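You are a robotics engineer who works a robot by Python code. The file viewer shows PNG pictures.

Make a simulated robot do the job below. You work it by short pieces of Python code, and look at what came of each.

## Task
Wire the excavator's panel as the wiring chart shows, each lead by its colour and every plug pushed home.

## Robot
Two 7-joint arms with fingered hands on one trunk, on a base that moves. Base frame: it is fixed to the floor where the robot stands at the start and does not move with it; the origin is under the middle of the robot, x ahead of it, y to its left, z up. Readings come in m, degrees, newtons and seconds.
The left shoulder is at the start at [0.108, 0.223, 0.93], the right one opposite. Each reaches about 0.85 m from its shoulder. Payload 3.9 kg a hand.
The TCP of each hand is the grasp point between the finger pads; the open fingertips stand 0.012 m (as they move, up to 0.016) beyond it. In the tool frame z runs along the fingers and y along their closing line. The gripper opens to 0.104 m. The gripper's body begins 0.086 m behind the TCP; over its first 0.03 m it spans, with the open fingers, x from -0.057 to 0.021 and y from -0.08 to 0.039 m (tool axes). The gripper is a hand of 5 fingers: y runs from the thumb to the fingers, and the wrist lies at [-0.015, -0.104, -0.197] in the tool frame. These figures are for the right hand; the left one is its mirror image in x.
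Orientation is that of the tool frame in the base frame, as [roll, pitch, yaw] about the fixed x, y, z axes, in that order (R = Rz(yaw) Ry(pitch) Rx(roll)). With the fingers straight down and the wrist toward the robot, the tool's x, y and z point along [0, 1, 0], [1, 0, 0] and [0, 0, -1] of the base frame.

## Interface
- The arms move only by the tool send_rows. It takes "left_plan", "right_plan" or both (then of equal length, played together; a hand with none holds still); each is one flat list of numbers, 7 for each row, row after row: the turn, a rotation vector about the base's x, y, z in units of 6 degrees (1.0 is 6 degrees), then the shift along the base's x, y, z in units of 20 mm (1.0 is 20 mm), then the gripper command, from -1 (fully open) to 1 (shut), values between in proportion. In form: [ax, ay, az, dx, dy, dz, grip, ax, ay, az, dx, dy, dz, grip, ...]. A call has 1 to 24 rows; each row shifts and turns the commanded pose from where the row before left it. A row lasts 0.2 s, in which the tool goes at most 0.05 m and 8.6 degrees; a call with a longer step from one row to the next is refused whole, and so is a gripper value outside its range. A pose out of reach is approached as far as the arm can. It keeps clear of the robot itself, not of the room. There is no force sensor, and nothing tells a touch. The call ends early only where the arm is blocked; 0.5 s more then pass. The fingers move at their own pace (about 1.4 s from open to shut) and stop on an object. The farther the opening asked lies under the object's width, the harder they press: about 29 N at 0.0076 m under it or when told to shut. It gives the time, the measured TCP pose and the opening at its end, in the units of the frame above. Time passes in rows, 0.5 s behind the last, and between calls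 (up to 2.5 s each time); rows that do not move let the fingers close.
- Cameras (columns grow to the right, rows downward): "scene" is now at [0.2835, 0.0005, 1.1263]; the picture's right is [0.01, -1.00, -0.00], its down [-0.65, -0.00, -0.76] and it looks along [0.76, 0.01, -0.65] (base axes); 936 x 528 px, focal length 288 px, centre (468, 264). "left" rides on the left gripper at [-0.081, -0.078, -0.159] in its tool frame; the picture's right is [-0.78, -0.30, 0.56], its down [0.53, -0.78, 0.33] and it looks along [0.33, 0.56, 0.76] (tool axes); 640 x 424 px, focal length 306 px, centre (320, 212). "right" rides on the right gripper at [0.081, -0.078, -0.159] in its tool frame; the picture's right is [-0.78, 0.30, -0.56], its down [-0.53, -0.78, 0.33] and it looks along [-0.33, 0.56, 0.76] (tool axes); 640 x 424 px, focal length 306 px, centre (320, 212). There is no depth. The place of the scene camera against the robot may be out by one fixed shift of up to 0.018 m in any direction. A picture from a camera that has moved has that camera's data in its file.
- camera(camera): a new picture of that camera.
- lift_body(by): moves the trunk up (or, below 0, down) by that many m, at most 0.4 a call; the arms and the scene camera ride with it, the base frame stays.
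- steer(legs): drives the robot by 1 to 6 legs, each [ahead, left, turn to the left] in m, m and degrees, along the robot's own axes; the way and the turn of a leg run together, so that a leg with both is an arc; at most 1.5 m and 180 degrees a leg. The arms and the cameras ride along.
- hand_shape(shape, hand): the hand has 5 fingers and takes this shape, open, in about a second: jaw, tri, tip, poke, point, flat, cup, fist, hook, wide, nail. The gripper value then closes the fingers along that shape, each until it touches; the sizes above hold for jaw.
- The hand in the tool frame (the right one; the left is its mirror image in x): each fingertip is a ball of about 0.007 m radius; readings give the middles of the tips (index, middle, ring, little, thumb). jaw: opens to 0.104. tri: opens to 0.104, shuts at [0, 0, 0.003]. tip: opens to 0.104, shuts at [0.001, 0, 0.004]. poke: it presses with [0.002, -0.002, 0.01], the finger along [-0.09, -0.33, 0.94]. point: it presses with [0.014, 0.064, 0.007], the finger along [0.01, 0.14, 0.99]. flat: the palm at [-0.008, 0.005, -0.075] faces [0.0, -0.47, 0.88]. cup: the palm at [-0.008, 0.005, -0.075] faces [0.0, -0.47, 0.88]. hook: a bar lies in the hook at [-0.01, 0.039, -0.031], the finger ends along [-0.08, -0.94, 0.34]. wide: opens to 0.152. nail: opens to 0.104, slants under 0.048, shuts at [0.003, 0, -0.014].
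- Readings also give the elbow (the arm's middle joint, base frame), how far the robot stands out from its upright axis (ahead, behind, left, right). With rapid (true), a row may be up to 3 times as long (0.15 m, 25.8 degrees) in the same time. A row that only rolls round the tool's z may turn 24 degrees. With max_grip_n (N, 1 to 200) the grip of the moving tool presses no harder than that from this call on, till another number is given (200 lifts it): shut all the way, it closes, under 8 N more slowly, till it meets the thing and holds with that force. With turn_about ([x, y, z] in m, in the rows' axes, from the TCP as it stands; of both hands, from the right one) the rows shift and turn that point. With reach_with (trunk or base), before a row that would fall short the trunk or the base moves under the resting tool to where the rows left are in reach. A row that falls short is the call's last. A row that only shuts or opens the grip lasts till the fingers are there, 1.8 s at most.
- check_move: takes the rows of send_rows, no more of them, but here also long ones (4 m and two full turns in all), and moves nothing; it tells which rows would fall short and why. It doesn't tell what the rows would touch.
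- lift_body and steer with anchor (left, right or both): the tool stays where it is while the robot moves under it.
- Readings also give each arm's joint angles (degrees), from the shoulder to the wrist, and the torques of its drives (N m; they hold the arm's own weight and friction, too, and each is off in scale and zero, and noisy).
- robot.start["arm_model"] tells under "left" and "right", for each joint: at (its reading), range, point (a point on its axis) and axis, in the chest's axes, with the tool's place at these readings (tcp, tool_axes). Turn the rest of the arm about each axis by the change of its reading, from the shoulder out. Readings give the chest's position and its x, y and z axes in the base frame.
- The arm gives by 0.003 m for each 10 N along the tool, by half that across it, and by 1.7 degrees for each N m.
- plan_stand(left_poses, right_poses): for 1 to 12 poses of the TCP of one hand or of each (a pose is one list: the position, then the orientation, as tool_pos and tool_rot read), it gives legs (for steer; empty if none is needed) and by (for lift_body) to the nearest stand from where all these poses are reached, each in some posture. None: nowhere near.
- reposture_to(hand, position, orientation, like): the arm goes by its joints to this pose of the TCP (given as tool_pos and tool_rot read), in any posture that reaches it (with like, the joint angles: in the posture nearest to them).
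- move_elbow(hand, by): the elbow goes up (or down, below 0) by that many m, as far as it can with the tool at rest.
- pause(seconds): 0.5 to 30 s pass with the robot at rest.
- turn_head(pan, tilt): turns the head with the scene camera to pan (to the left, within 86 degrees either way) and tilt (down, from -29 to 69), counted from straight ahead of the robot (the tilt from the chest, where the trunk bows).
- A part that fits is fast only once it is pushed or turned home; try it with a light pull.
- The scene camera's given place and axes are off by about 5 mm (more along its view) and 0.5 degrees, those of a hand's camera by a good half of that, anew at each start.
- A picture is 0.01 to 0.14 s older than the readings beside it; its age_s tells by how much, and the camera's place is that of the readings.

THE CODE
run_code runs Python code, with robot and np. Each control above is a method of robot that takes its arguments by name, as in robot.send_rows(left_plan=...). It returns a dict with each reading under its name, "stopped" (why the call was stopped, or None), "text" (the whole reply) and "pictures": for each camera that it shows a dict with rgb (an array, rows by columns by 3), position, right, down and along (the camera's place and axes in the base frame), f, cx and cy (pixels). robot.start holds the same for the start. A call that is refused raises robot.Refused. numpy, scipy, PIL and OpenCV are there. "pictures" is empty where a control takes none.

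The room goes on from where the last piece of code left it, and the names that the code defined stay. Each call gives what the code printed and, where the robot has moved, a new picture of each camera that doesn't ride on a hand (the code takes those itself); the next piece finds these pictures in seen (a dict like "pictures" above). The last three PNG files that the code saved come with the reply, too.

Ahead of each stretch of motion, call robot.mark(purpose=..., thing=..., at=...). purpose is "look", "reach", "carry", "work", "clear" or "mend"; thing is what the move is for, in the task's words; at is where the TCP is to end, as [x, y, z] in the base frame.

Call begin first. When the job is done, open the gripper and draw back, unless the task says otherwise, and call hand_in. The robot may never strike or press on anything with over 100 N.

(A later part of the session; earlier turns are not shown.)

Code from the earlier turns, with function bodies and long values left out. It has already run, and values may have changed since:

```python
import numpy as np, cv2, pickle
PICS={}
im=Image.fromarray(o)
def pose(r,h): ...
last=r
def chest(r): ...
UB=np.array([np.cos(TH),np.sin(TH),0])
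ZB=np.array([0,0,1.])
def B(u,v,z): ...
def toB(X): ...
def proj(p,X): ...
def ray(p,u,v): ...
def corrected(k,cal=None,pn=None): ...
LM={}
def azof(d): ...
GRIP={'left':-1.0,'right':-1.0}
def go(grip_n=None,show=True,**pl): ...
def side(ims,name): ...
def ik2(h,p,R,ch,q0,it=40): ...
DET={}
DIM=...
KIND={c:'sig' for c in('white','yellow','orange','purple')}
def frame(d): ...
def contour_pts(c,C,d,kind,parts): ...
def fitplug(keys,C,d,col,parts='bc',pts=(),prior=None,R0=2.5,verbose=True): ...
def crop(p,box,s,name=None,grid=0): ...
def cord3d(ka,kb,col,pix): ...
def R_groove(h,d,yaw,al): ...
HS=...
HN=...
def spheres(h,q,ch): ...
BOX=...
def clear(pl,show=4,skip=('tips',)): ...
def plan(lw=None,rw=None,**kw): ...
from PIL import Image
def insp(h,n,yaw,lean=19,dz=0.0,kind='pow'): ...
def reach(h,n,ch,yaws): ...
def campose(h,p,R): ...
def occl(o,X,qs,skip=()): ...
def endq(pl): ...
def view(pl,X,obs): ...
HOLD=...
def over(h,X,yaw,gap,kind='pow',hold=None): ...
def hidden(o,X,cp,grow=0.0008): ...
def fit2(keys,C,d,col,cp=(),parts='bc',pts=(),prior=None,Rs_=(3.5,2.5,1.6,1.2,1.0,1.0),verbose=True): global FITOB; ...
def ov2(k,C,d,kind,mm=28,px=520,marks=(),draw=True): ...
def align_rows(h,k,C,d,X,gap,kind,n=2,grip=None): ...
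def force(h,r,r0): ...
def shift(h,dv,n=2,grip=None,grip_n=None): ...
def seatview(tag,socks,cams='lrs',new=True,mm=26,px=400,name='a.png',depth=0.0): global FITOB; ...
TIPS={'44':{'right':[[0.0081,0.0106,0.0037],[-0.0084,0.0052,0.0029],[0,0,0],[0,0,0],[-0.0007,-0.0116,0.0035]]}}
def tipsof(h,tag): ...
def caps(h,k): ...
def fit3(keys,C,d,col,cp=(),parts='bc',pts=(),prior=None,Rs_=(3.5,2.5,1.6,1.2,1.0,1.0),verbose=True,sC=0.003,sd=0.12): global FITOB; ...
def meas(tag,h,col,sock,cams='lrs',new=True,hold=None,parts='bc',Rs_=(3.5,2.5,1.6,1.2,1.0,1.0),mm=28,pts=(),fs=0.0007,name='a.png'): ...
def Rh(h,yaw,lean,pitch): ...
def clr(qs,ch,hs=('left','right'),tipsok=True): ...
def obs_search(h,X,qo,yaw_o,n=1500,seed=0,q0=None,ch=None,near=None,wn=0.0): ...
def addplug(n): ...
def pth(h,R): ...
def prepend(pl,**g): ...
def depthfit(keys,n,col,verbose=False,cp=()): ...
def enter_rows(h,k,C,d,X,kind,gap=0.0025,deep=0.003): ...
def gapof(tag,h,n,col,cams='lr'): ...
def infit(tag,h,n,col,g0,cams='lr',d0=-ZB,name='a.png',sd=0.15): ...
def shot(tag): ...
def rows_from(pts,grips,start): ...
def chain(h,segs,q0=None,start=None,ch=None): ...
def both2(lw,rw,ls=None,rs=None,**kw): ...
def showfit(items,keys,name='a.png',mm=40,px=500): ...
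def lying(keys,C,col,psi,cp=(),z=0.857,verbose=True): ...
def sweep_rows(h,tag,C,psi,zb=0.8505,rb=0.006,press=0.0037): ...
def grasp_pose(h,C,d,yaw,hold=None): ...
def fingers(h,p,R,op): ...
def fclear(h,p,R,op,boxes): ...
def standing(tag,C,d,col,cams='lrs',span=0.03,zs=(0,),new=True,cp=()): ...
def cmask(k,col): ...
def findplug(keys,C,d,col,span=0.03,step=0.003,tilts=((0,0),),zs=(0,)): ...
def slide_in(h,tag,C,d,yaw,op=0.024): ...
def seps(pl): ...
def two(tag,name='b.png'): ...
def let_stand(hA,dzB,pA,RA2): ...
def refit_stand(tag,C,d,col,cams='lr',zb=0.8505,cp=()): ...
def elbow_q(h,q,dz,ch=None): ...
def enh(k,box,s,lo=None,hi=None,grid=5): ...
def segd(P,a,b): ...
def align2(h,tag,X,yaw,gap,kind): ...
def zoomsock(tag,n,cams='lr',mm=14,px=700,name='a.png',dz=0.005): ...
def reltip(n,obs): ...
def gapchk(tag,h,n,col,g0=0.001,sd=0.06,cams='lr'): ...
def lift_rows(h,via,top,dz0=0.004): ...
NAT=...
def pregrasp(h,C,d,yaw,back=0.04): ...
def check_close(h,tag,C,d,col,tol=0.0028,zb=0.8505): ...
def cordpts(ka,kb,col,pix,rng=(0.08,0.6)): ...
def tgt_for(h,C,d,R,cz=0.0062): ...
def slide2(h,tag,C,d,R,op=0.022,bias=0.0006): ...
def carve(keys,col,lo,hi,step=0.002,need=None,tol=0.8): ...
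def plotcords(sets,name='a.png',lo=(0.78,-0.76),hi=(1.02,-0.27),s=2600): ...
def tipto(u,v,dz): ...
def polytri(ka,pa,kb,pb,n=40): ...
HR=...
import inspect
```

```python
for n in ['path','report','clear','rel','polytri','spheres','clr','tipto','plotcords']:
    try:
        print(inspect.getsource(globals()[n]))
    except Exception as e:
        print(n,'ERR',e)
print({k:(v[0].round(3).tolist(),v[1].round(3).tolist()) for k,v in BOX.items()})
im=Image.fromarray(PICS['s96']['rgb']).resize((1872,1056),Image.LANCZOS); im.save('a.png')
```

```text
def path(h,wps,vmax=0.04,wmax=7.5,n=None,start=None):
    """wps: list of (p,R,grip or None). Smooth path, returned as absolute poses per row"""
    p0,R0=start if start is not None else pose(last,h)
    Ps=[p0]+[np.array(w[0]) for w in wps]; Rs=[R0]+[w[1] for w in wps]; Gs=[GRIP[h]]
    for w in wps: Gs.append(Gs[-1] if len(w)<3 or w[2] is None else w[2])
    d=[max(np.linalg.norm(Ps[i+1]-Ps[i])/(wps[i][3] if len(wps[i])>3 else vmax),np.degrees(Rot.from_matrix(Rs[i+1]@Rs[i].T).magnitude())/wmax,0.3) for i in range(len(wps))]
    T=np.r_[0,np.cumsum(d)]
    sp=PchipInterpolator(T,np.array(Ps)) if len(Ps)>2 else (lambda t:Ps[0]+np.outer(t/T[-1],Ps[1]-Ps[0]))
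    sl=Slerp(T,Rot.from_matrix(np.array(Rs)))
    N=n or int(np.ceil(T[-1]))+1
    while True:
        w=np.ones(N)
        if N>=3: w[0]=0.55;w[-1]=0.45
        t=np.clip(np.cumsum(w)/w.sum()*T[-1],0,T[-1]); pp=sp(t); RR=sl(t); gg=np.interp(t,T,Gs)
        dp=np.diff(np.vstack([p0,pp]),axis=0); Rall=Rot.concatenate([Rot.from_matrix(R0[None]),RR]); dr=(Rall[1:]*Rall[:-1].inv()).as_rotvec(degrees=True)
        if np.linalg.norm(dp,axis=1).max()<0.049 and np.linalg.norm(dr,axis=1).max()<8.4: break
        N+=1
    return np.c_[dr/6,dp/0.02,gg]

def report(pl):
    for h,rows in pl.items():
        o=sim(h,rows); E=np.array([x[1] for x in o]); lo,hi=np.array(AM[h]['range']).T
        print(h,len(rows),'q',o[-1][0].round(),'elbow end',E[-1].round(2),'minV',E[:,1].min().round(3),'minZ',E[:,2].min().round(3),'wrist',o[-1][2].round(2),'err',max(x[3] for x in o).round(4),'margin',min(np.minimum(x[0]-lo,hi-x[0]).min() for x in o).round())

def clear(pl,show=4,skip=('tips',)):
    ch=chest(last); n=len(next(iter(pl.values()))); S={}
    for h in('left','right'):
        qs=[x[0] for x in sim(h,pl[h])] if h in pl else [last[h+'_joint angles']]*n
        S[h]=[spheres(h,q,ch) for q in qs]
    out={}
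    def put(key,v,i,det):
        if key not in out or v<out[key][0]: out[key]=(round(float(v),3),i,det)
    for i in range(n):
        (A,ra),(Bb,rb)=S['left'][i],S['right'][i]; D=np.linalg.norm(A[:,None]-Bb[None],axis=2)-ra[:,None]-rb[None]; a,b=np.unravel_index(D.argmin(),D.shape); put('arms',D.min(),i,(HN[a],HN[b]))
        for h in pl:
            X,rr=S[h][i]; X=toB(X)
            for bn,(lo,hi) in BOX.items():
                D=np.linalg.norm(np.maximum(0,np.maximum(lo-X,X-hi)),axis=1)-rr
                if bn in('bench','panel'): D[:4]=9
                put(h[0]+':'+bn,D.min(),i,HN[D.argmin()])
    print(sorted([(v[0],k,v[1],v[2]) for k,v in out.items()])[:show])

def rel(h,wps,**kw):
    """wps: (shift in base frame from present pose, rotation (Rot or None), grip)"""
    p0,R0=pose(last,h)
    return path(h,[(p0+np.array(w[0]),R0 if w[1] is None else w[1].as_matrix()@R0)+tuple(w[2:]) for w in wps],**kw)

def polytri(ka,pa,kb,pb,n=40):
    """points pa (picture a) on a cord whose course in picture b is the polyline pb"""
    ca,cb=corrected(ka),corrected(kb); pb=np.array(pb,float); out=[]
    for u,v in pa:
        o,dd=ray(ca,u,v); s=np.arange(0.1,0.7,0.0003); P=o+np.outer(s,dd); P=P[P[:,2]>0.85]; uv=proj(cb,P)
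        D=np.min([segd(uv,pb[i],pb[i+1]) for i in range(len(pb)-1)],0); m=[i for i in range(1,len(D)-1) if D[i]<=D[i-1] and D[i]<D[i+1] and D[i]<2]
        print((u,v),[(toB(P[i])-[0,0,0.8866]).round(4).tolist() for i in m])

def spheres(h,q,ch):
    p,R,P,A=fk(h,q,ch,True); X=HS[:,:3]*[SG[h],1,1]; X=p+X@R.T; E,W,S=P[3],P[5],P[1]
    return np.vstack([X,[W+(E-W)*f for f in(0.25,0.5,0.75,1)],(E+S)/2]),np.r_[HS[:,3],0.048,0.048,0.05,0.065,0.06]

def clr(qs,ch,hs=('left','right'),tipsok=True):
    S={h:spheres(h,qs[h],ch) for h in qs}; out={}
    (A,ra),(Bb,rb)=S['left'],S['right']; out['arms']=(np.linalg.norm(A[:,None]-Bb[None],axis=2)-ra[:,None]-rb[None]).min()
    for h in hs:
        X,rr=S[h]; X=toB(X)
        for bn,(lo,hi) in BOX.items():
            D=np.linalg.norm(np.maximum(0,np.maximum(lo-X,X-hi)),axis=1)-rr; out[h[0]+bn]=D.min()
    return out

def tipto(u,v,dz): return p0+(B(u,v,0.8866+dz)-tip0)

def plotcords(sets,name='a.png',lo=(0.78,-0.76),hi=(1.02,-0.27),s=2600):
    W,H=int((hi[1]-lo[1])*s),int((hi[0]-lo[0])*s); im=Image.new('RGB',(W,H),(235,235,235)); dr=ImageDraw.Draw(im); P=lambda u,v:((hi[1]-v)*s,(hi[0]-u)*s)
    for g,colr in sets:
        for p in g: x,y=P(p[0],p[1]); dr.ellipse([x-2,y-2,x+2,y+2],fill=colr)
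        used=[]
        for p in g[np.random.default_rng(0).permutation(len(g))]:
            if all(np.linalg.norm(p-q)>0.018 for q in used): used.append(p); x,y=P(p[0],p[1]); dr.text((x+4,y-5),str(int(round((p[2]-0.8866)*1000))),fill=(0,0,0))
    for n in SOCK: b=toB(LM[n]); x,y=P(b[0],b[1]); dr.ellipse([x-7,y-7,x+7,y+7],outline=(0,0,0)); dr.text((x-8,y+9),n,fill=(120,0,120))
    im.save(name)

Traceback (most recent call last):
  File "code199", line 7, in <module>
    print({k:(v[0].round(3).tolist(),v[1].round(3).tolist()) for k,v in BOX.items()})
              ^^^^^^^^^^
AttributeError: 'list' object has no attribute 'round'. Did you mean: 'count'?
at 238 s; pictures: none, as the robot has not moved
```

```python
print({k:(np.round(v[0],3).tolist(),np.round(v[1],3).tolist()) for k,v in BOX.items()})
im=Image.fromarray(PICS['s96']['rgb']).resize((1872,1056),Image.LANCZOS); im.save('a.png')
pR,RR=pose(last,'right'); pL,RL=pose(last,'left')
print(toB(pR),toB(pL), azof(RR[:,1]),azof(RL[:,1]))
for yaw in (0,8,15):
    p,R=over('right',LM['R2'],yaw,0.008,'sig')
    print(yaw,toB(p).round(4))
    pl=both2([(B(.765,-.335,.925),Rh('left',-12,15,22))],[(pR+ZB*0.02+B(0.02,0,0),RR),(p+ZB*0.028,R),(p,R)],vmax=0.016)
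    view(pl,LM['R2']+ZB*0.005,'left')
```

```text
{'gear': ([0.712, -0.243, 0.85], [0.93, -0.125, 0.987]), 'gearmotor': ([0.87, -0.205, 0.85], [0.905, -0.17, 1.012]), 'wallR': ([-2, -2, 0], [2.0, -0.842, 3.0]), 'wallB': ([1.135, -2.0, 0.0], [2, 2, 3]), 'bench': ([0.535, -2.0, 0.81], [2.0, 2.0, 0.852]), 'panel': ([0.795, -0.755, 0.85], [0.99, -0.29, 0.886]), 'pDipper': ([0.935, -0.56, 0.88], [0.949, -0.546, 0.928]), 'pOA': ([0.828, -0.501, 0.88], [0.842, -0.487, 0.928]), 'pR3': ([0.943, -0.385, 0.88], [0.957, -0.371, 0.928]), 'pID': ([0.829, -0.455, 0.88], [0.843, -0.441, 0.928])}
[ 0.8311 -0.3552  0.9257] [ 0.6779 -0.3347  0.9037] 5.008036550345159 -4.273134299040121
0 [ 0.9444 -0.3474  0.9265]
left 11 q [ 80.  23. -94. 111.  15. -69.  99.] elbow end [0.61 0.07 1.09] minV -0.004 minZ 1.068 wrist [ 0.61 -0.24  1.06] err 0.0 margin 14.0
right 11 q [ 86.  19. -90.  70.  45. -51.  62.] elbow end [ 0.57 -0.58  1.12] minV -0.659 minZ 1.118 wrist [ 0.8  -0.38  1.1 ] err 0.0 margin 42.0
[(0.006, 'r:pR3', 10, 'tips'), (0.008, 'l:gear', 10, 'palm'), (0.033, 'arms', 10, ('mcp', 'wrist')), (0.046, 'r:pID', 0, 'little'), (0.069, 'r:gear', 10, 'cam')]
left cam sees at [291. 189.] dist 0.376 elev 27.0 az -1 [(-0.008, 'l:fing'), (0.006, 'l:mcp'), (0.021, 'l:palm')]
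head [(0.009, 'l:mcp'), (0.011, 'r:thumb'), (0.022, 'r:thenar')]
8 [ 0.9446 -0.3483  0.9265]
left 11 q [ 80.  23. -94. 111.  15. -69.  99.] elbow end [0.61 0.07 1.09] minV -0.004 minZ 1.068 wrist [ 0.61 -0.24  1.06] err 0.0 margin 14.0
right 11 q [ 86.  21. -90.  68.  53. -45.  50.] elbow end [ 0.57 -0.59  1.12] minV -0.659 minZ 1.118 wrist [ 0.8 -0.4  1.1] err 0.0 margin 43.0
[(0.005, 'r:pR3', 10, 'tips'), (0.008, 'l:gear', 10, 'palm'), (0.038, 'arms', 10, ('mcp', 'cam')), (0.046, 'r:pID', 0, 'little'), (0.077, 'r:gear', 10, 'cam')]
left cam sees at [291. 189.] dist 0.376 elev 27.0 az -1 [(-0.008, 'l:fing'), (0.006, 'l:mcp'), (0.021, 'l:palm')]
head [(0.009, 'l:mcp'), (0.014, 'r:thumb'), (0.026, 'l:mcp2')]
15 [ 0.9449 -0.349   0.9265]
left 11 q [ 80.  23. -94. 111.  15. -69.  99.] elbow end [0.61 0.07 1.09] minV -0.004 minZ 1.068 wrist [ 0.61 -0.24  1.06] err 0.0 margin 14.0
right 11 q [ 86.  22. -90.  66.  62. -40.  38.] elbow end [ 0.57 -0.59  1.12] minV -0.658 minZ 1.118 wrist [ 0.81 -0.42  1.1 ] err 0.0 margin 43.0
[(0.004, 'r:pR3', 10, 'tips'), (0.008, 'l:gear', 10, 'palm'), (0.034, 'arms', 10, ('mcp', 'cam')), (0.046, 'r:pID', 0, 'little'), (0.079, 'r:panel', 10, 'thenar')]
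left cam sees at [291. 189.] dist 0.376 elev 27.0 az -1 [(-0.008, 'l:fing'), (0.006, 'l:mcp'), (0.021, 'l:palm')]
head [(0.009, 'l:mcp'), (0.017, 'r:thumb'), (0.024, 'r:cam')]
at 238 s; pictures: a.png
```

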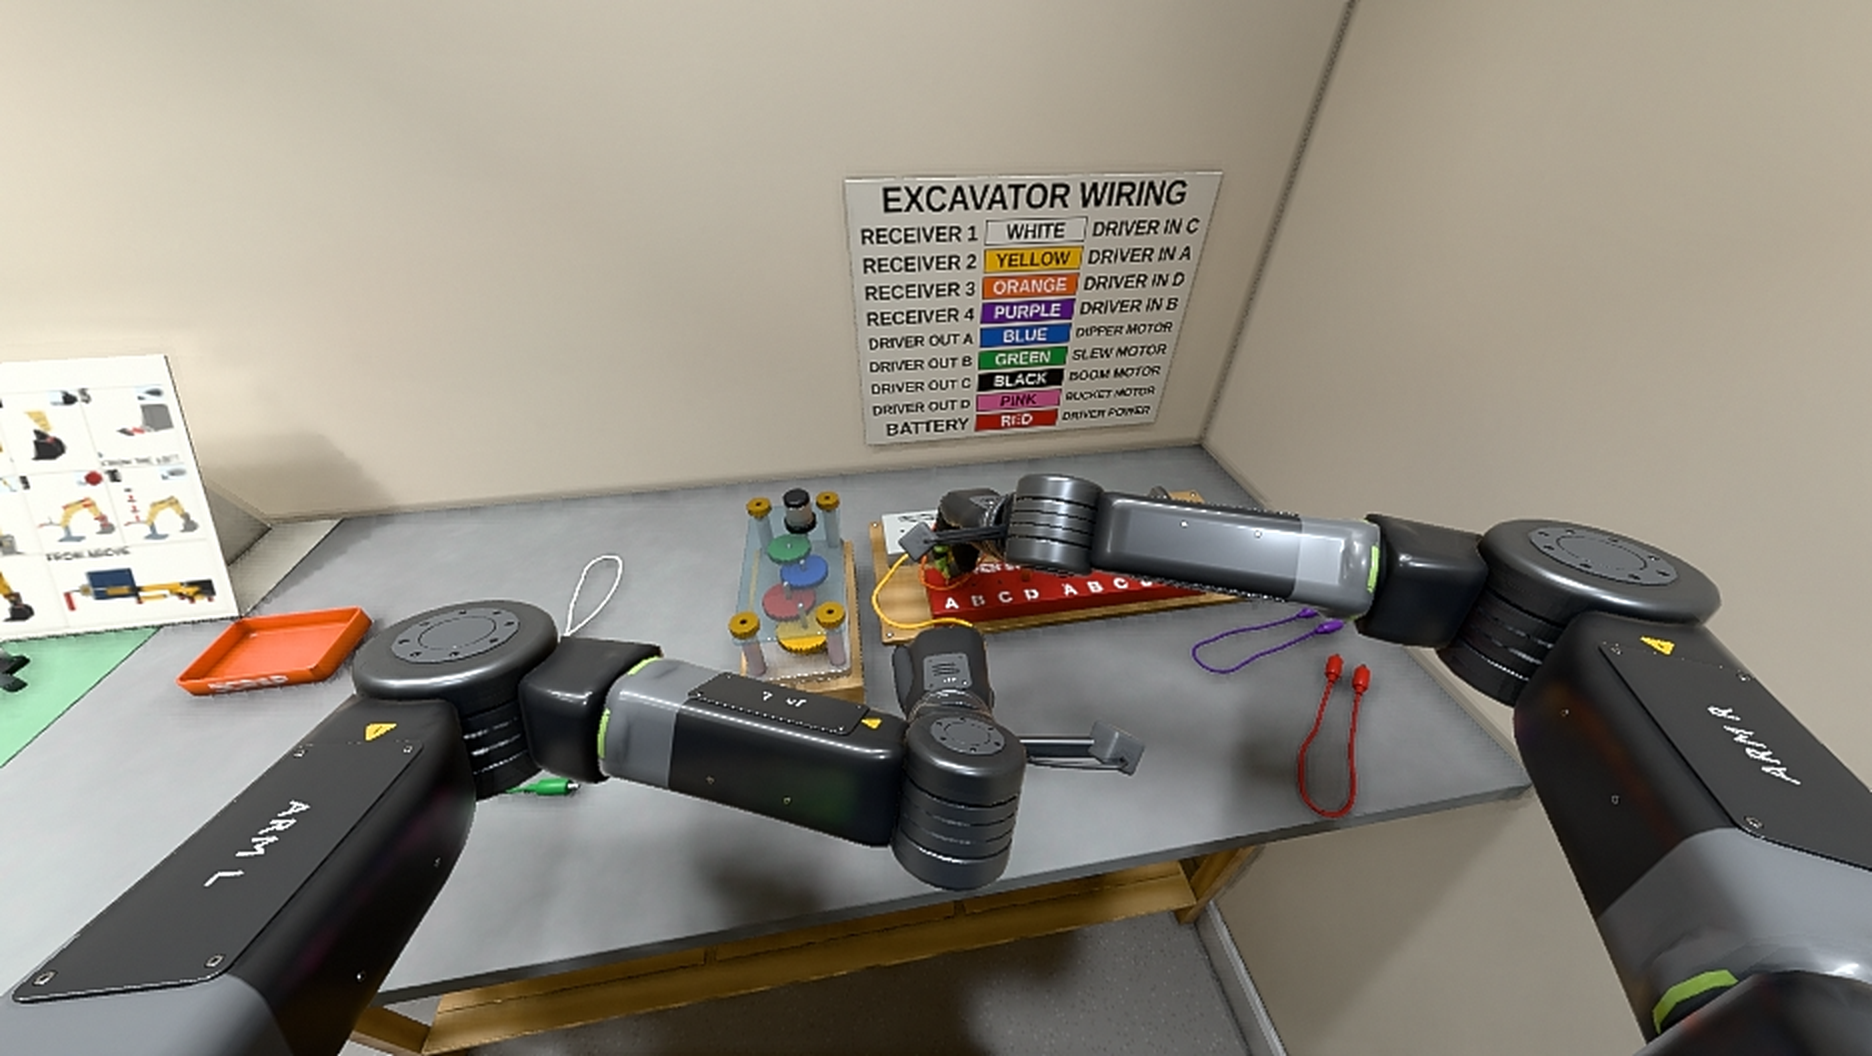

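```python
print(np.array(last['right_fingertips']).tolist(), np.array(last['left_fingertips']).tolist())
print(list(zip(HN,HS.round(3).tolist())))
ch=chest(last)
p,R=over('right',LM['R2'],5,0.008,'sig')
qR,e,_=ik2('right',p,R,ch,np.array(last['right_joint angles']))
res=[]
X=LM['R2']+ZB*0.005
for u in (0.74,0.76,0.78):
  for v in (-0.32,-0.34,-0.36):
    for z in (0.905,0.925):
      for yaw in (-5,5,15):
        for pitch in (20,30,40):
          for lean in (0,15):
            pp,Rp=B(u,v,z),Rh('left',yaw,lean,pitch)
            q,e,_=ik2('left',pp,Rp,ch,np.array(last['left_joint angles']))
            cl=clr({'left':q,'right':qR},ch,('left',))
            if cl['lgear']<0.02 or cl['arms']<0.02 or cl['lpanel']<0.02 or e>0.002: continue
            c=campose('left',pp,Rp); w=X-c['position']; L=np.linalg.norm(w)
            oc=occl(c['position'],X,{'left':q,'right':qR},('l:cam','l:bracket','r:tips'))
            res.append((oc[0][0],u,v,z,yaw,pitch,lean,proj(c,X).round().tolist(),round(L,3),round(np.degrees(np.arcsin(-w[2]/L))),round(azof(w)),oc[0][1],round(cl['lgear'],3),round(cl['arms'],3),q.round().tolist()))
res.sort(reverse=True)
for r_ in res[:25]: print(r_)
```

```text
[[0.0088, 0.0052, 0.0034], [-0.0096, 0.0066, 0.0043], [-0.0249, -0.0036, -0.0662], [-0.0372, -0.0051, -0.0707], [0.0026, -0.0059, 0.001]] [[-0.0091, 0.0129, 0.005], [0.009, 0.0019, 0.0023], [0.0249, -0.0045, -0.0649], [0.0368, -0.0042, -0.0696], [0.0009, -0.0067, 0.0033]]
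[('tips', [0.0, 0.0, 0.002, 0.018]), ('fing', [0.0, 0.035, -0.03, 0.022]), ('thumb', [0.0, -0.022, -0.035, 0.018]), ('little', [-0.035, 0.012, -0.05, 0.025]), ('mcp', [-0.002, 0.028, -0.07, 0.026]), ('mcp2', [-0.03, 0.015, -0.08, 0.028]), ('thenar', [0.0, -0.028, -0.07, 0.025]), ('palm', [-0.015, -0.02, -0.1, 0.038]), ('cuff', [-0.015, -0.055, -0.13, 0.035]), ('flange', [-0.015, -0.075, -0.158, 0.04]), ('wrist', [-0.015, -0.104, -0.197, 0.06]), ('cam', [0.081, -0.082, -0.167, 0.031]), ('bracket', [0.045, -0.078, -0.162, 0.016])]
(0.035, 0.74, -0.34, 0.925, 5, 40, 0, [374.0, 187.0], np.float64(0.395), 15, 14, 'r:thumb', np.float64(0.039), np.float64(0.055), [79.0, 1.0, -105.0, 103.0, 2.0, -112.0, 108.0])
(0.035, 0.74, -0.34, 0.905, 15, 40, 15, [367.0, 181.0], np.float64(0.392), 14, 12, 'l:fing', np.float64(0.031), np.float64(0.078), [74.0, 3.0, -106.0, 104.0, -6.0, -109.0, 118.0])
(0.035, 0.74, -0.34, 0.905, 5, 40, 0, [365.0, 175.0], np.float64(0.39), 13, 14, 'l:fing', np.float64(0.039), np.float64(0.07), [77.0, 1.0, -107.0, 101.0, 0.0, -111.0, 109.0])
(0.034, 0.78, -0.36, 0.925, 15, 40, 0, [380.0, 195.0], np.float64(0.355), 17, 24, 'r:thumb', np.float64(0.064), np.float64(0.026), [79.0, -7.0, -102.0, 85.0, 5.0, -111.0, 108.0])
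(0.034, 0.76, -0.34, 0.925, 15, 40, 0, [397.0, 179.0], np.float64(0.366), 17, 19, 'r:thumb', np.float64(0.044), np.float64(0.042), [110.0, -21.0, -134.0, 93.0, 50.0, -98.0, 144.0])
(0.034, 0.76, -0.34, 0.925, 5, 40, 0, [374.0, 193.0], np.float64(0.376), 16, 15, 'r:thumb', np.float64(0.039), np.float64(0.044), [80.0, 2.0, -105.0, 100.0, 2.0, -108.0, 107.0])
(0.034, 0.76, -0.36, 0.925, 15, 40, 0, [383.0, 187.0], np.float64(0.373), 16, 23, 'r:thumb', np.float64(0.064), np.float64(0.036), [105.0, -21.0, -130.0, 89.0, 46.0, -101.0, 139.0])
(0.033, 0.78, -0.34, 0.925, 15, 40, 0, [395.0, 187.0], np.float64(0.348), 18, 21, 'r:thumb', np.float64(0.044), np.float64(0.033), [79.0, -4.0, -103.0, 90.0, 5.0, -112.0, 108.0])
(0.033, 0.78, -0.34, 0.925, 5, 40, 0, [373.0, 199.0], np.float64(0.358), 17, 15, 'r:thumb', np.float64(0.039), np.float64(0.035), [80.0, 2.0, -104.0, 97.0, 2.0, -105.0, 107.0])
(0.033, 0.76, -0.32, 0.925, 15, 40, 0, [413.0, 171.0], np.float64(0.36), 17, 16, 'r:thumb', np.float64(0.024), np.float64(0.051), [113.0, -21.0, -137.0, 97.0, 53.0, -95.0, 148.0])
(0.033, 0.74, -0.34, 0.925, 15, 40, 15, [374.0, 195.0], np.float64(0.397), 17, 12, 'r:thumb', np.float64(0.031), np.float64(0.064), [76.0, 4.0, -104.0, 106.0, -4.0, -110.0, 116.0])
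(0.033, 0.74, -0.34, 0.905, 15, 30, 0, [373.0, 135.0], np.float64(0.372), 18, 19, 'r:thumb', np.float64(0.042), np.float64(0.05), [115.0, -23.0, -135.0, 95.0, 61.0, -86.0, 147.0])
(0.033, 0.74, -0.34, 0.905, 5, 30, 0, [348.0, 151.0], np.float64(0.383), 17, 14, 'l:fing', np.float64(0.038), np.float64(0.061), [78.0, 3.0, -101.0, 102.0, 10.0, -107.0, 106.0])
(0.033, 0.74, -0.36, 0.905, 15, 30, 0, [359.0, 144.0], np.float64(0.378), 17, 22, 'r:thumb', np.float64(0.062), np.float64(0.042), [110.0, -21.0, -130.0, 91.0, 57.0, -91.0, 141.0])
(0.032, 0.78, -0.32, 0.925, 15, 40, 0, [411.0, 178.0], np.float64(0.342), 18, 17, 'r:thumb', np.float64(0.024), np.float64(0.042), [79.0, -0.0, -103.0, 94.0, 5.0, -113.0, 109.0])
(0.032, 0.76, -0.34, 0.925, 15, 40, 15, [373.0, 200.0], np.float64(0.378), 18, 12, 'r:thumb', np.float64(0.03), np.float64(0.053), [76.0, 4.0, -103.0, 103.0, -4.0, -107.0, 116.0])
(0.032, 0.74, -0.32, 0.905, 15, 30, 0, [388.0, 126.0], np.float64(0.366), 18, 15, 'r:thumb', np.float64(0.022), np.float64(0.056), [116.0, -20.0, -136.0, 99.0, 59.0, -87.0, 148.0])
(0.031, 0.78, -0.34, 0.925, 15, 40, 15, [371.0, 207.0], np.float64(0.36), 19, 13, 'l:tips', np.float64(0.03), np.float64(0.044), [77.0, 5.0, -102.0, 100.0, -4.0, -103.0, 115.0])
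(0.031, 0.74, -0.34, 0.905, 15, 30, 15, [356.0, 156.0], np.float64(0.384), 19, 11, 'r:thumb', np.float64(0.027), np.float64(0.068), [74.0, 6.0, -99.0, 105.0, 3.0, -106.0, 116.0])
(0.031, 0.74, -0.36, 0.925, 15, 30, 0, [369.0, 156.0], np.float64(0.385), 20, 22, 'r:thumb', np.float64(0.062), np.float64(0.025), [112.0, -20.0, -128.0, 93.0, 57.0, -93.0, 139.0])
(0.03, 0.74, -0.32, 0.925, 15, 30, 0, [398.0, 139.0], np.float64(0.373), 21, 15, 'r:thumb', np.float64(0.022), np.float64(0.042), [116.0, -17.0, -132.0, 101.0, 58.0, -90.0, 145.0])
(0.03, 0.74, -0.34, 0.925, 15, 30, 0, [383.0, 148.0], np.float64(0.378), 21, 19, 'r:thumb', np.float64(0.042), np.float64(0.035), [118.0, -22.0, -133.0, 97.0, 62.0, -87.0, 145.0])
(0.03, 0.74, -0.34, 0.925, 5, 30, 0, [357.0, 163.0], np.float64(0.389), 20, 14, 'r:thumb', np.float64(0.038), np.float64(0.046), [80.0, 3.0, -99.0, 104.0, 11.0, -108.0, 105.0])
(0.029, 0.76, -0.34, 0.925, 15, 30, 0, [381.0, 156.0], np.float64(0.361), 22, 20, 'r:thumb', np.float64(0.042), np.float64(0.023), [112.0, -16.0, -129.0, 94.0, 55.0, -91.0, 139.0])
(0.029, 0.76, -0.34, 0.925, 5, 30, 0, [358.0, 170.0], np.float64(0.371), 21, 15, 'r:thumb', np.float64(0.038), np.float64(0.036), [80.0, 3.0, -99.0, 101.0, 12.0, -105.0, 104.0])
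at 238 s; pictures: none, as the robot has not moved
```

```python
side([enh('l96',(280,210,380,310),7),enh('r96',(260,200,380,320),5.8)],'a.png')
```

```text
at 238 s; pictures: a.png
```

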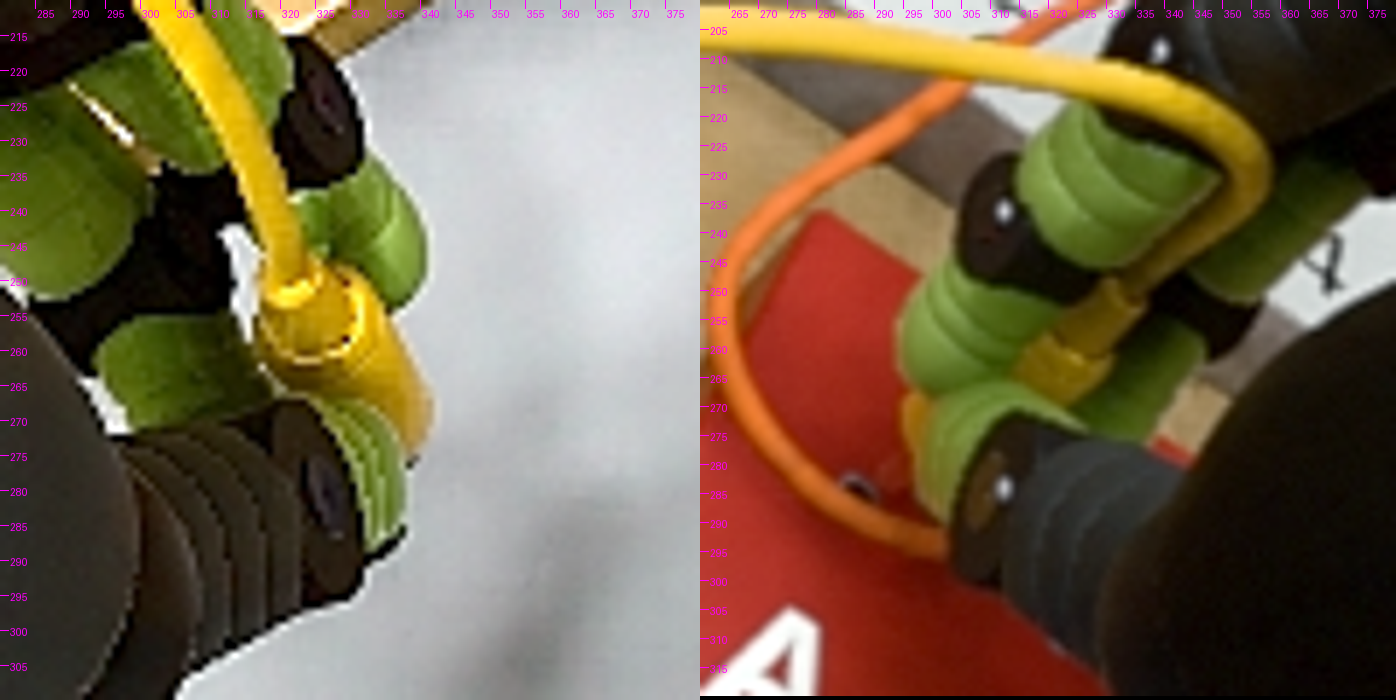

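```python
for t in list(TIPS)[-10:]:
    print(t,np.array(TIPS[t]['left'])[[0,1,4]].tolist(),'|',np.array(TIPS[t]['right'])[[0,1,4]].tolist())
Cl,dl,Hl=meas('96','left','yellow',None,cams='l',new=False)
```

```text
88 [[-0.0093, 0.007, 0.004], [0.0089, 0.0064, 0.0043], [-0.0004, -0.015, 0.004]] | [[0.0089, 0.0187, 0.0034], [-0.009, 0.0178, 0.0034], [0.0, -0.0171, 0.0017]]
89 [[-0.0093, 0.007, 0.004], [0.0089, 0.0064, 0.0043], [-0.0004, -0.015, 0.004]] | [[0.0087, 0.0167, 0.0036], [-0.0086, 0.0172, 0.0034], [0.0001, -0.0179, 0.0029]]
90 [[-0.0093, 0.007, 0.004], [0.0089, 0.0064, 0.0043], [-0.0004, -0.015, 0.004]] | [[0.0093, 0.0032, 0.0029], [-0.0087, 0.0089, 0.0034], [0.0024, -0.0078, 0.0016]]
91 [[-0.0081, 0.0233, 0.0039], [0.009, 0.0223, 0.004], [0.0001, -0.0233, 0.0025]] | [[0.0093, 0.0032, 0.0029], [-0.0087, 0.0089, 0.0034], [0.0024, -0.0078, 0.0016]]
91b [[-0.0081, 0.0233, 0.0039], [0.009, 0.0223, 0.004], [0.0001, -0.0233, 0.0025]] | [[0.0093, 0.0032, 0.0029], [-0.0087, 0.0089, 0.0034], [0.0024, -0.0078, 0.0016]]
92 [[-0.0076, 0.0228, 0.0045], [0.009, 0.0228, 0.004], [0.0, -0.0226, 0.003]] | [[0.0093, 0.0032, 0.0029], [-0.0087, 0.0089, 0.0034], [0.0024, -0.0078, 0.0016]]
93 [[-0.008, 0.018, 0.0043], [0.0086, 0.0188, 0.0042], [-0.0003, -0.0184, 0.003]] | [[0.0093, 0.0032, 0.0029], [-0.0087, 0.0089, 0.0034], [0.0024, -0.0078, 0.0016]]
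94 [[-0.0084, 0.012, 0.0038], [0.0091, 0.0048, 0.0017], [0.0015, -0.0081, 0.0022]] | [[0.0093, 0.0032, 0.0029], [-0.0095, 0.008, 0.004], [0.0025, -0.0065, 0.0022]]
95 [[-0.0091, 0.0129, 0.005], [0.009, 0.0019, 0.0023], [0.0009, -0.0067, 0.0033]] | [[0.0091, 0.004, 0.0025], [-0.0091, 0.0073, 0.0047], [0.0026, -0.0059, 0.001]]
96 [[-0.0091, 0.0129, 0.005], [0.009, 0.0019, 0.0023], [0.0009, -0.0067, 0.0033]] | [[0.0088, 0.0052, 0.0034], [-0.0096, 0.0066, 0.0043], [0.0026, -0.0059, 0.001]]
fit n [26] rms 0.68 C [ 0.6834 -0.3382  0.8995] d [ 0.345  0.231 -0.91 ] sd mm [0.71 0.54 0.8 ] deg [0.6 0.8]
in tool [-0.0022  0.0032  0.0068] [ 0.336 -0.001  0.942] finger dist [11.3 12.1 10.7]
at 238 s; pictures: a.png
```

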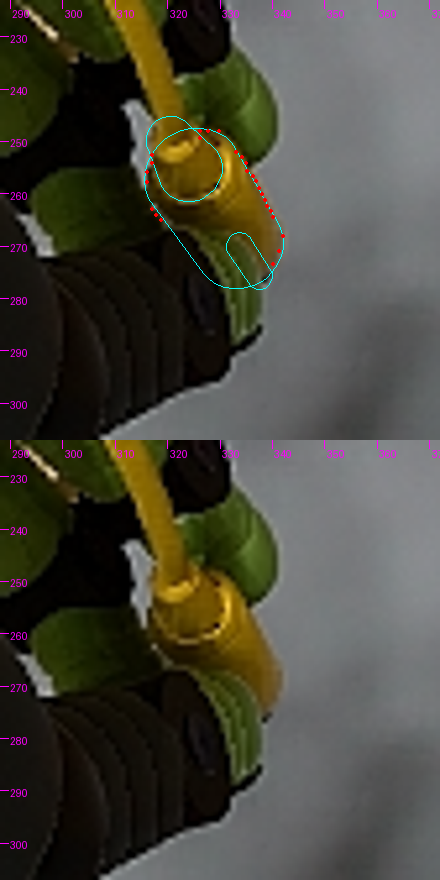

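```python
HOLD['left']=Hl
p,R=over('right',LM['R2'],5,0.007,'sig')
pl=both2([(B(.762,-.342,.928),Rh('left',4,5,32))],[(pR+B(0.012,0.004,0.026),RR),(p+B(-0.035,0.012,0.04),R),(p+B(0,0.002,0.02),R),(p,R)],vmax=0.016)
view(pl,LM['R2']+ZB*0.005,'left'); seps(pl)
robot.mark(purpose='carry',thing='yellow lead plug to RECEIVER 2',at=p.tolist())
r=go(**pl)
C,d,H=meas('97','right','yellow','R2',cams='lr')
two('97')
```

```text
left 12 q [  80.    6.  -99.  104.    7. -101.  106.] elbow end [ 0.62 -0.03  1.08] minV -0.03 minZ 1.067 wrist [ 0.57 -0.32  1.04] err 0.0 margin 13.0
right 12 q [ 86.  21. -89.  69.  49. -47.  55.] elbow end [ 0.57 -0.59  1.12] minV -0.659 minZ 1.119 wrist [ 0.8  -0.39  1.1 ] err 0.0 margin 42.0
[(0.005, 'r:pR3', 11, 'tips'), (0.032, 'l:gear', 4, 'little'), (0.035, 'arms', 11, ('mcp', 'wrist')), (0.048, 'r:pID', 0, 'little'), (0.072, 'r:gear', 6, 'fing')]
left cam sees at [352. 187.] dist 0.379 elev 21.0 az 12 [(0.025, 'l:fing'), (0.029, 'r:thumb'), (0.035, 'l:thenar')]
head [(0.012, 'r:thumb'), (0.022, 'l:mcp'), (0.024, 'r:thenar')]
sep [0.16, 0.16, 0.16, 0.16, 0.17, 0.18, 0.19, 0.19, 0.2, 0.19, 0.19, 0.18]
zL [0.9, 0.91, 0.91, 0.91, 0.91, 0.92, 0.92, 0.92, 0.92, 0.92, 0.93, 0.93]
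zR [0.93, 0.95, 0.95, 0.96, 0.96, 0.96, 0.97, 0.96, 0.96, 0.95, 0.93, 0.93]
t 240.9 stopped None base [0.322, -0.1488, 12.6] chest [0.3114, -0.1513, 1.1572]
  left [0.8297, -0.0975, 0.9273] [147.6, 4.5, 108.8] open 0.0002 q [80.4, 6.3, -99.5, 104.8, 7.5, -101.5, 106.9] elbow [0.6055, 0.164, 1.0814]
  right [1.0042, -0.0508, 0.927] [167.7, -4.3, 113.4] open 0.0027 q [86.6, 20.7, -89.7, 69.5, 49.6, -47.8, 55.2] elbow [0.7192, -0.3847, 1.1228]
l97 6 marks rms 0.16 pn [-0.5  0.1  0.1] [-0.03 -0.05  0.09]
r97 3 marks rms 0.14 pn [-0.5 -0.4  0.2] [-0.01  0.02 -0.05]
s97 13 marks rms 0.17 pn [-0.3 -0.1  0. ] [-0.01  0.    0.01]
predicted tip-socket mm [-1.4  1.4  9.3] d [-0.002 -0.003 -1.   ]
fit n [12, 12] rms 1.04 C [ 0.9499 -0.3445  0.9222] d [-0.021 -0.008 -1.   ] sd mm [0.42 0.16 0.3 ] deg [1.3 1.3]
in tool [0.0008 0.0056 0.007 ] [-0.082 -0.234  0.969] finger dist [ 7.8 10.6 12.7]
tip-socket mm [-1.3  1.3  8.5] centre-socket [-0.7  1.5 35.7]
at 241 s; pictures: scene, a.png, b.png
```

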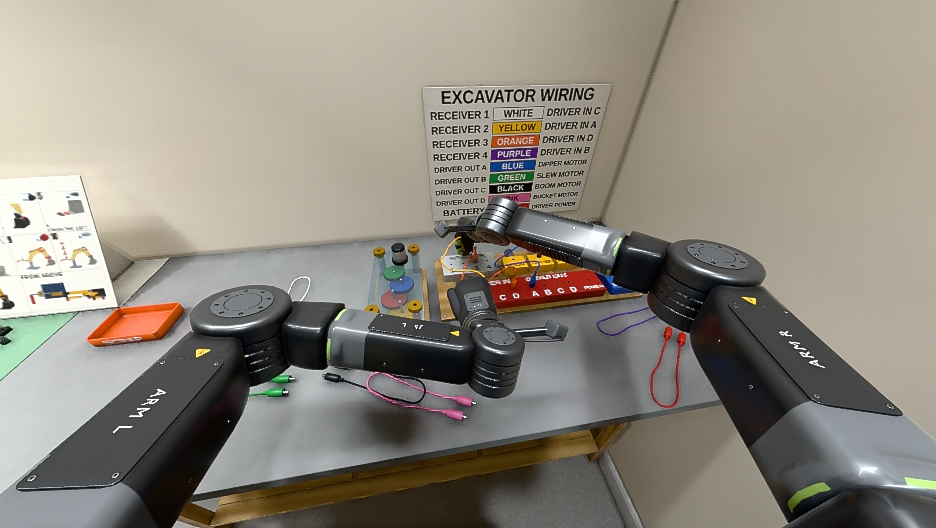

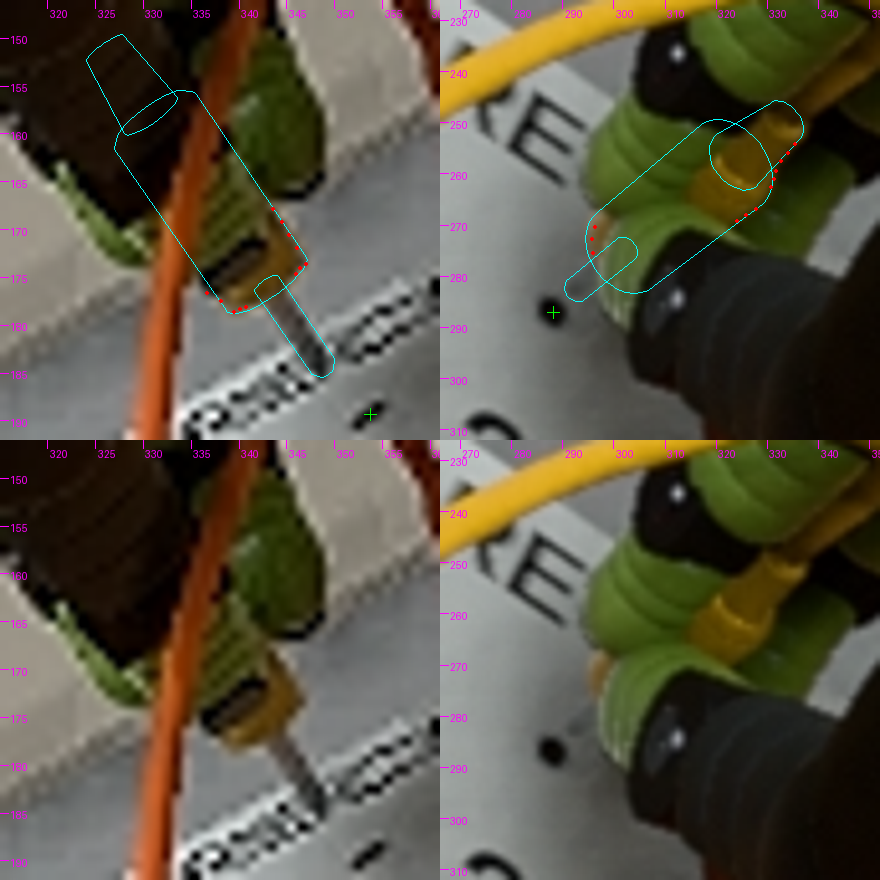

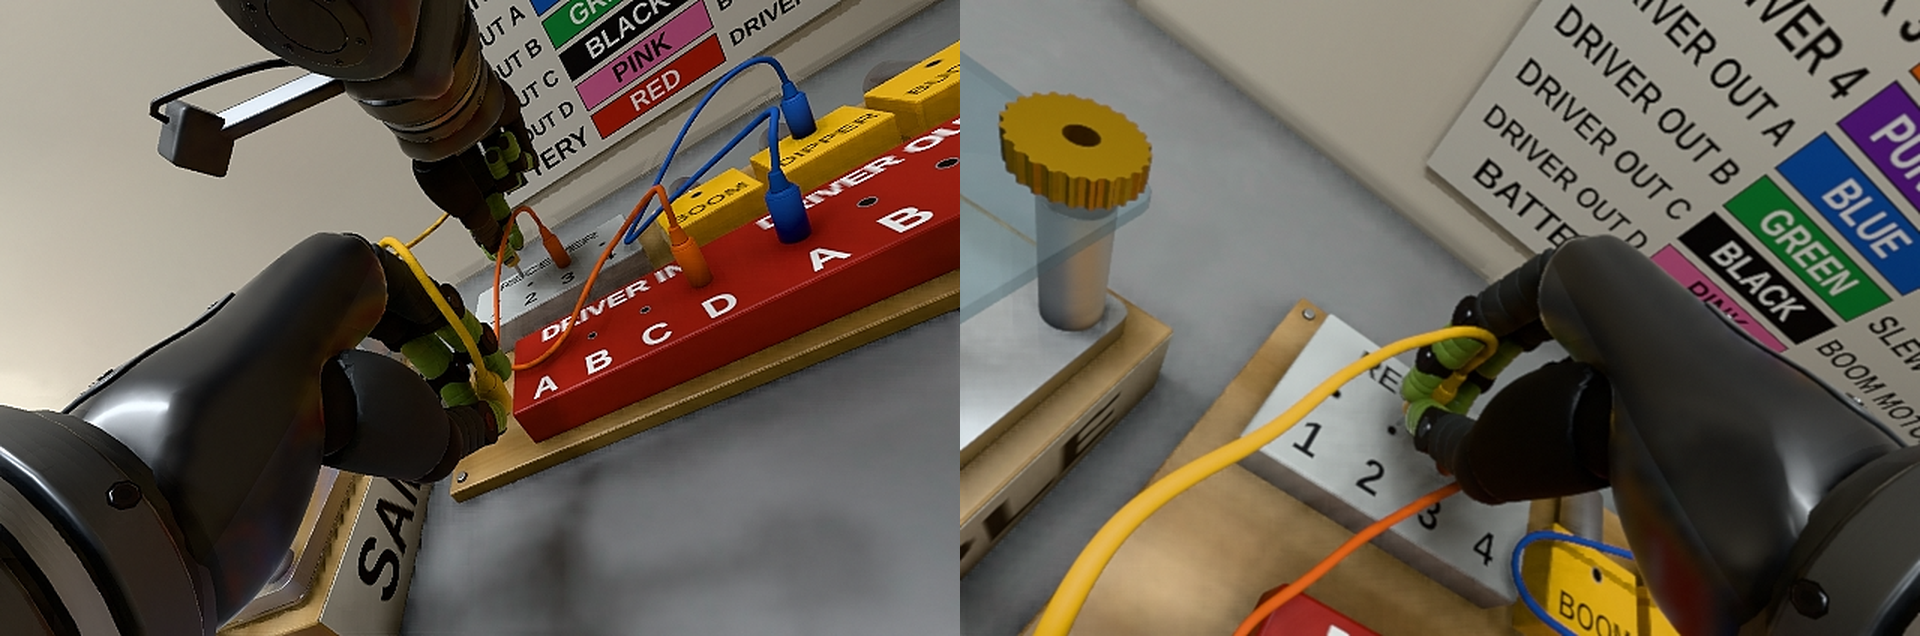

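```python
zoomsock('97','R2',mm=16)
for k in ('l97','r97'): print(k,proj(corrected(k),C+d*0.0272).round(1),proj(corrected(k),LM['R2']).round(1),DET.get(k,{}).get('R2'))
```

```text
l97 [349.2 184.9] [353.7 189.3] (np.float64(353.66483905199857), np.float64(189.4200565970994))
r97 [291.9 283.2] [288.2 287.1] (np.float64(288.0673222390318), np.float64(286.9629349470499))
at 241 s; pictures: a.png
```

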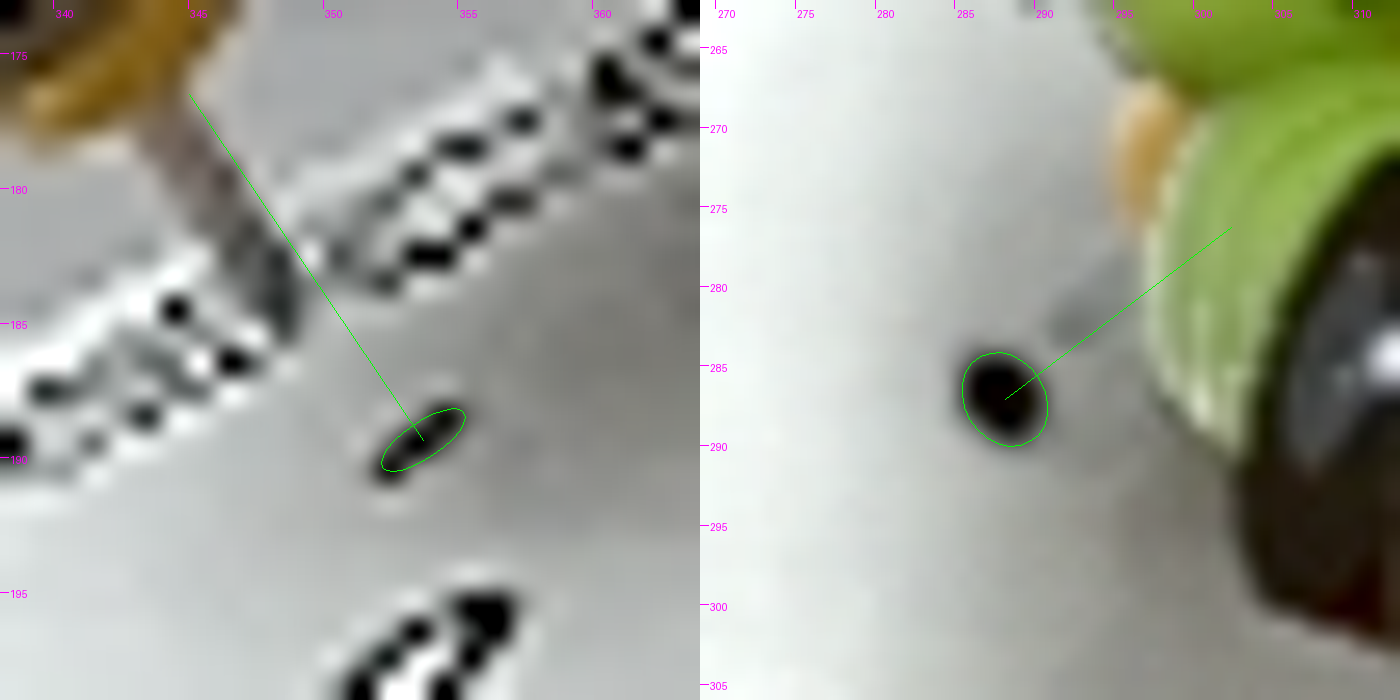

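```python
x=reltip('R2',[('l97',348.9,185.2),('r97',291.7,283.0)])
tip=LM['R2']+B(*x)/1000
C2=tip-d*0.0272
HOLD['right']=H
rows,pn=enter_rows('right','97',C2,-ZB*0.5+d*0.5/np.linalg.norm(-ZB*0.5+d*0.5),LM['R2'],'sig',gap=0.0025,deep=0.004)
print(rows.round(3))
```

```text
l97 socket det-model [-0.06  0.07]
r97 socket det-model [-0.11 -0.13]
offset mm [-1.4  1.5  8.6] res px [ 0.07 -0.17 -0.1   0.01]
turn 0.6 shift mm [ 0.8 -1.7 -6.2]
[[ 0.033 -0.042  0.     0.031 -0.035 -0.155  1.   ]
 [ 0.033 -0.042  0.     0.031 -0.035 -0.155  1.   ]
 [ 0.     0.     0.     0.     0.    -0.049  1.   ]
 [ 0.     0.     0.     0.     0.    -0.13   1.   ]
 [ 0.     0.     0.     0.     0.    -0.146  1.   ]]
at 241 s; pictures: none, as the robot has not moved
```

```python
robot.mark(purpose='work',thing='yellow lead plug into RECEIVER 2',at=(pn-ZB*0.018).tolist())
r0=last; r=go(right=rows); print(force('right',r,r0))
C,d,H=meas('98','right','yellow','R2',cams='lr')
```

```text
t 242.4 stopped None base [0.322, -0.1488, 12.6] chest [0.3109, -0.1513, 1.1573]
  right [1.0053, -0.05, 0.9146] [167.1, -4.9, 113.6] open 0.0027 q [85.0, 21.0, -89.6, 69.4, 47.6, -46.2, 56.2] elbow [0.7199, -0.388, 1.1127]
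(array([1. , 0.5, 1.4]), array([-1.17,  0.25, -0.75, -0.04,  0.09, -0.4 , -0.12]))
l98 5 marks rms 0.11 pn [ 1.2  0.5 -0.4] [ 0.02 -0.02  0.03]
r98 3 marks rms 0.46 pn [-1.2 -0.3  0.5] [ 0.03  0.04 -0.1 ]
s98 12 marks rms 0.16 pn [-0.1 -0.1 -0.1] [-0.02 -0.    0.01]
predicted tip-socket mm [-1.  -0.1 -3.2] d [-0.012  0.003 -1.   ]
fit n [11, 8] rms 1.04 C [ 0.9515 -0.3461  0.9103] d [ 0.04   0.007 -0.999] sd mm [0.62 0.26 0.46] deg [2.7 2. ]
in tool [0.0007 0.0069 0.0077] [-0.083 -0.183  0.98 ] finger dist [ 8.2 10.  12.5]
tip-socket mm [ 1.9  0.1 -3.5] centre-socket [ 0.8 -0.1 23.7]
at 242 s; pictures: scene, a.png
```

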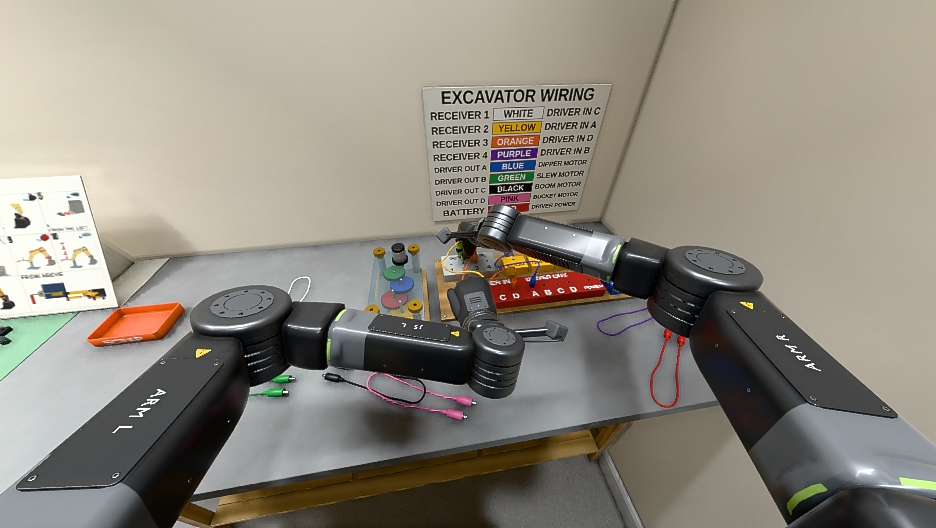

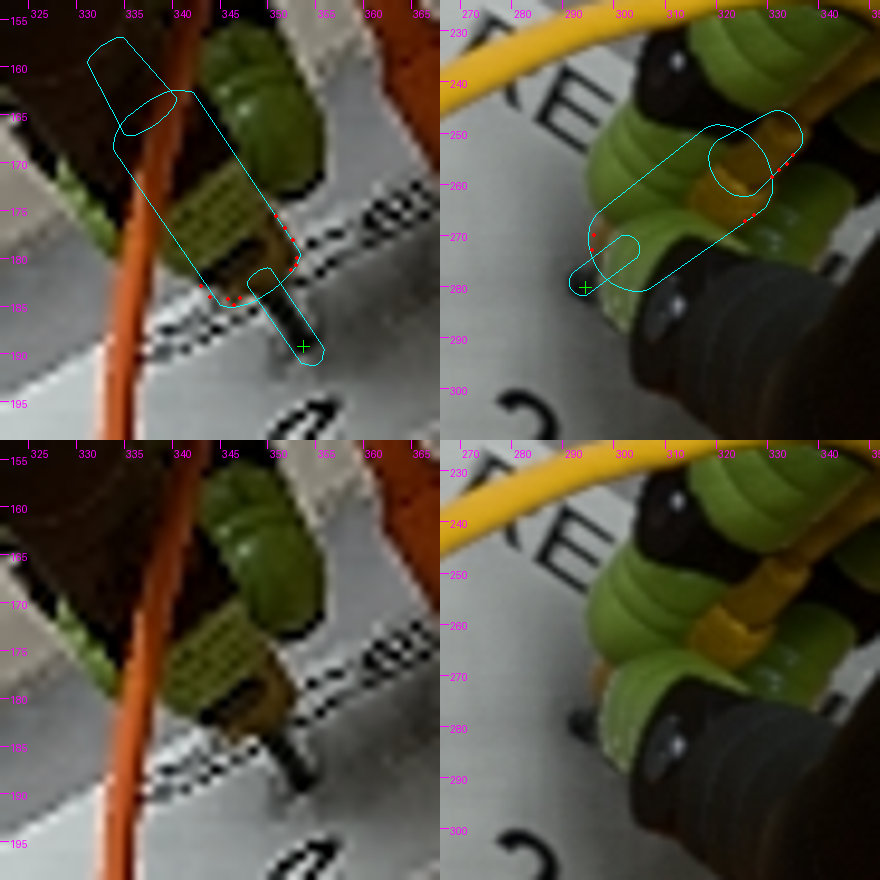

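```python
rF=last
r=shift('right',B(-0.001,0,-0.0225),7,grip_n=12)
gapchk('99','right','R2','yellow')
```

```text
t 244.2 stopped None base [0.322, -0.1488, 12.6] chest [0.3071, -0.1509, 1.1558]
 moved mm [ -0.8   0.7 -13.1] asked [ -1.   -0.  -22.5] F (array([-6.5, -1.7, 13.7]), array([-7.34, -0.21, -4.56, -1.51,  0.39, -0.89,  0.03])) open 0.0023 [[0.0091, 0.0056, 0.0038], [-0.0096, 0.0022, 0.0026], [0.003, -0.0031, 0.0004]]
by hold [-0.   1.1 -3.9]
fit n [5, 8] rms 0.67 C [ 0.9504 -0.3447  0.9004] d [ 0.028 -0.067 -0.997] sd mm [0.48 0.2  0.4 ] deg [1.3 1. ]
R2 gap mm 0.86 centre off [-0.3  1.3]
at 244 s; pictures: scene, a.png
```

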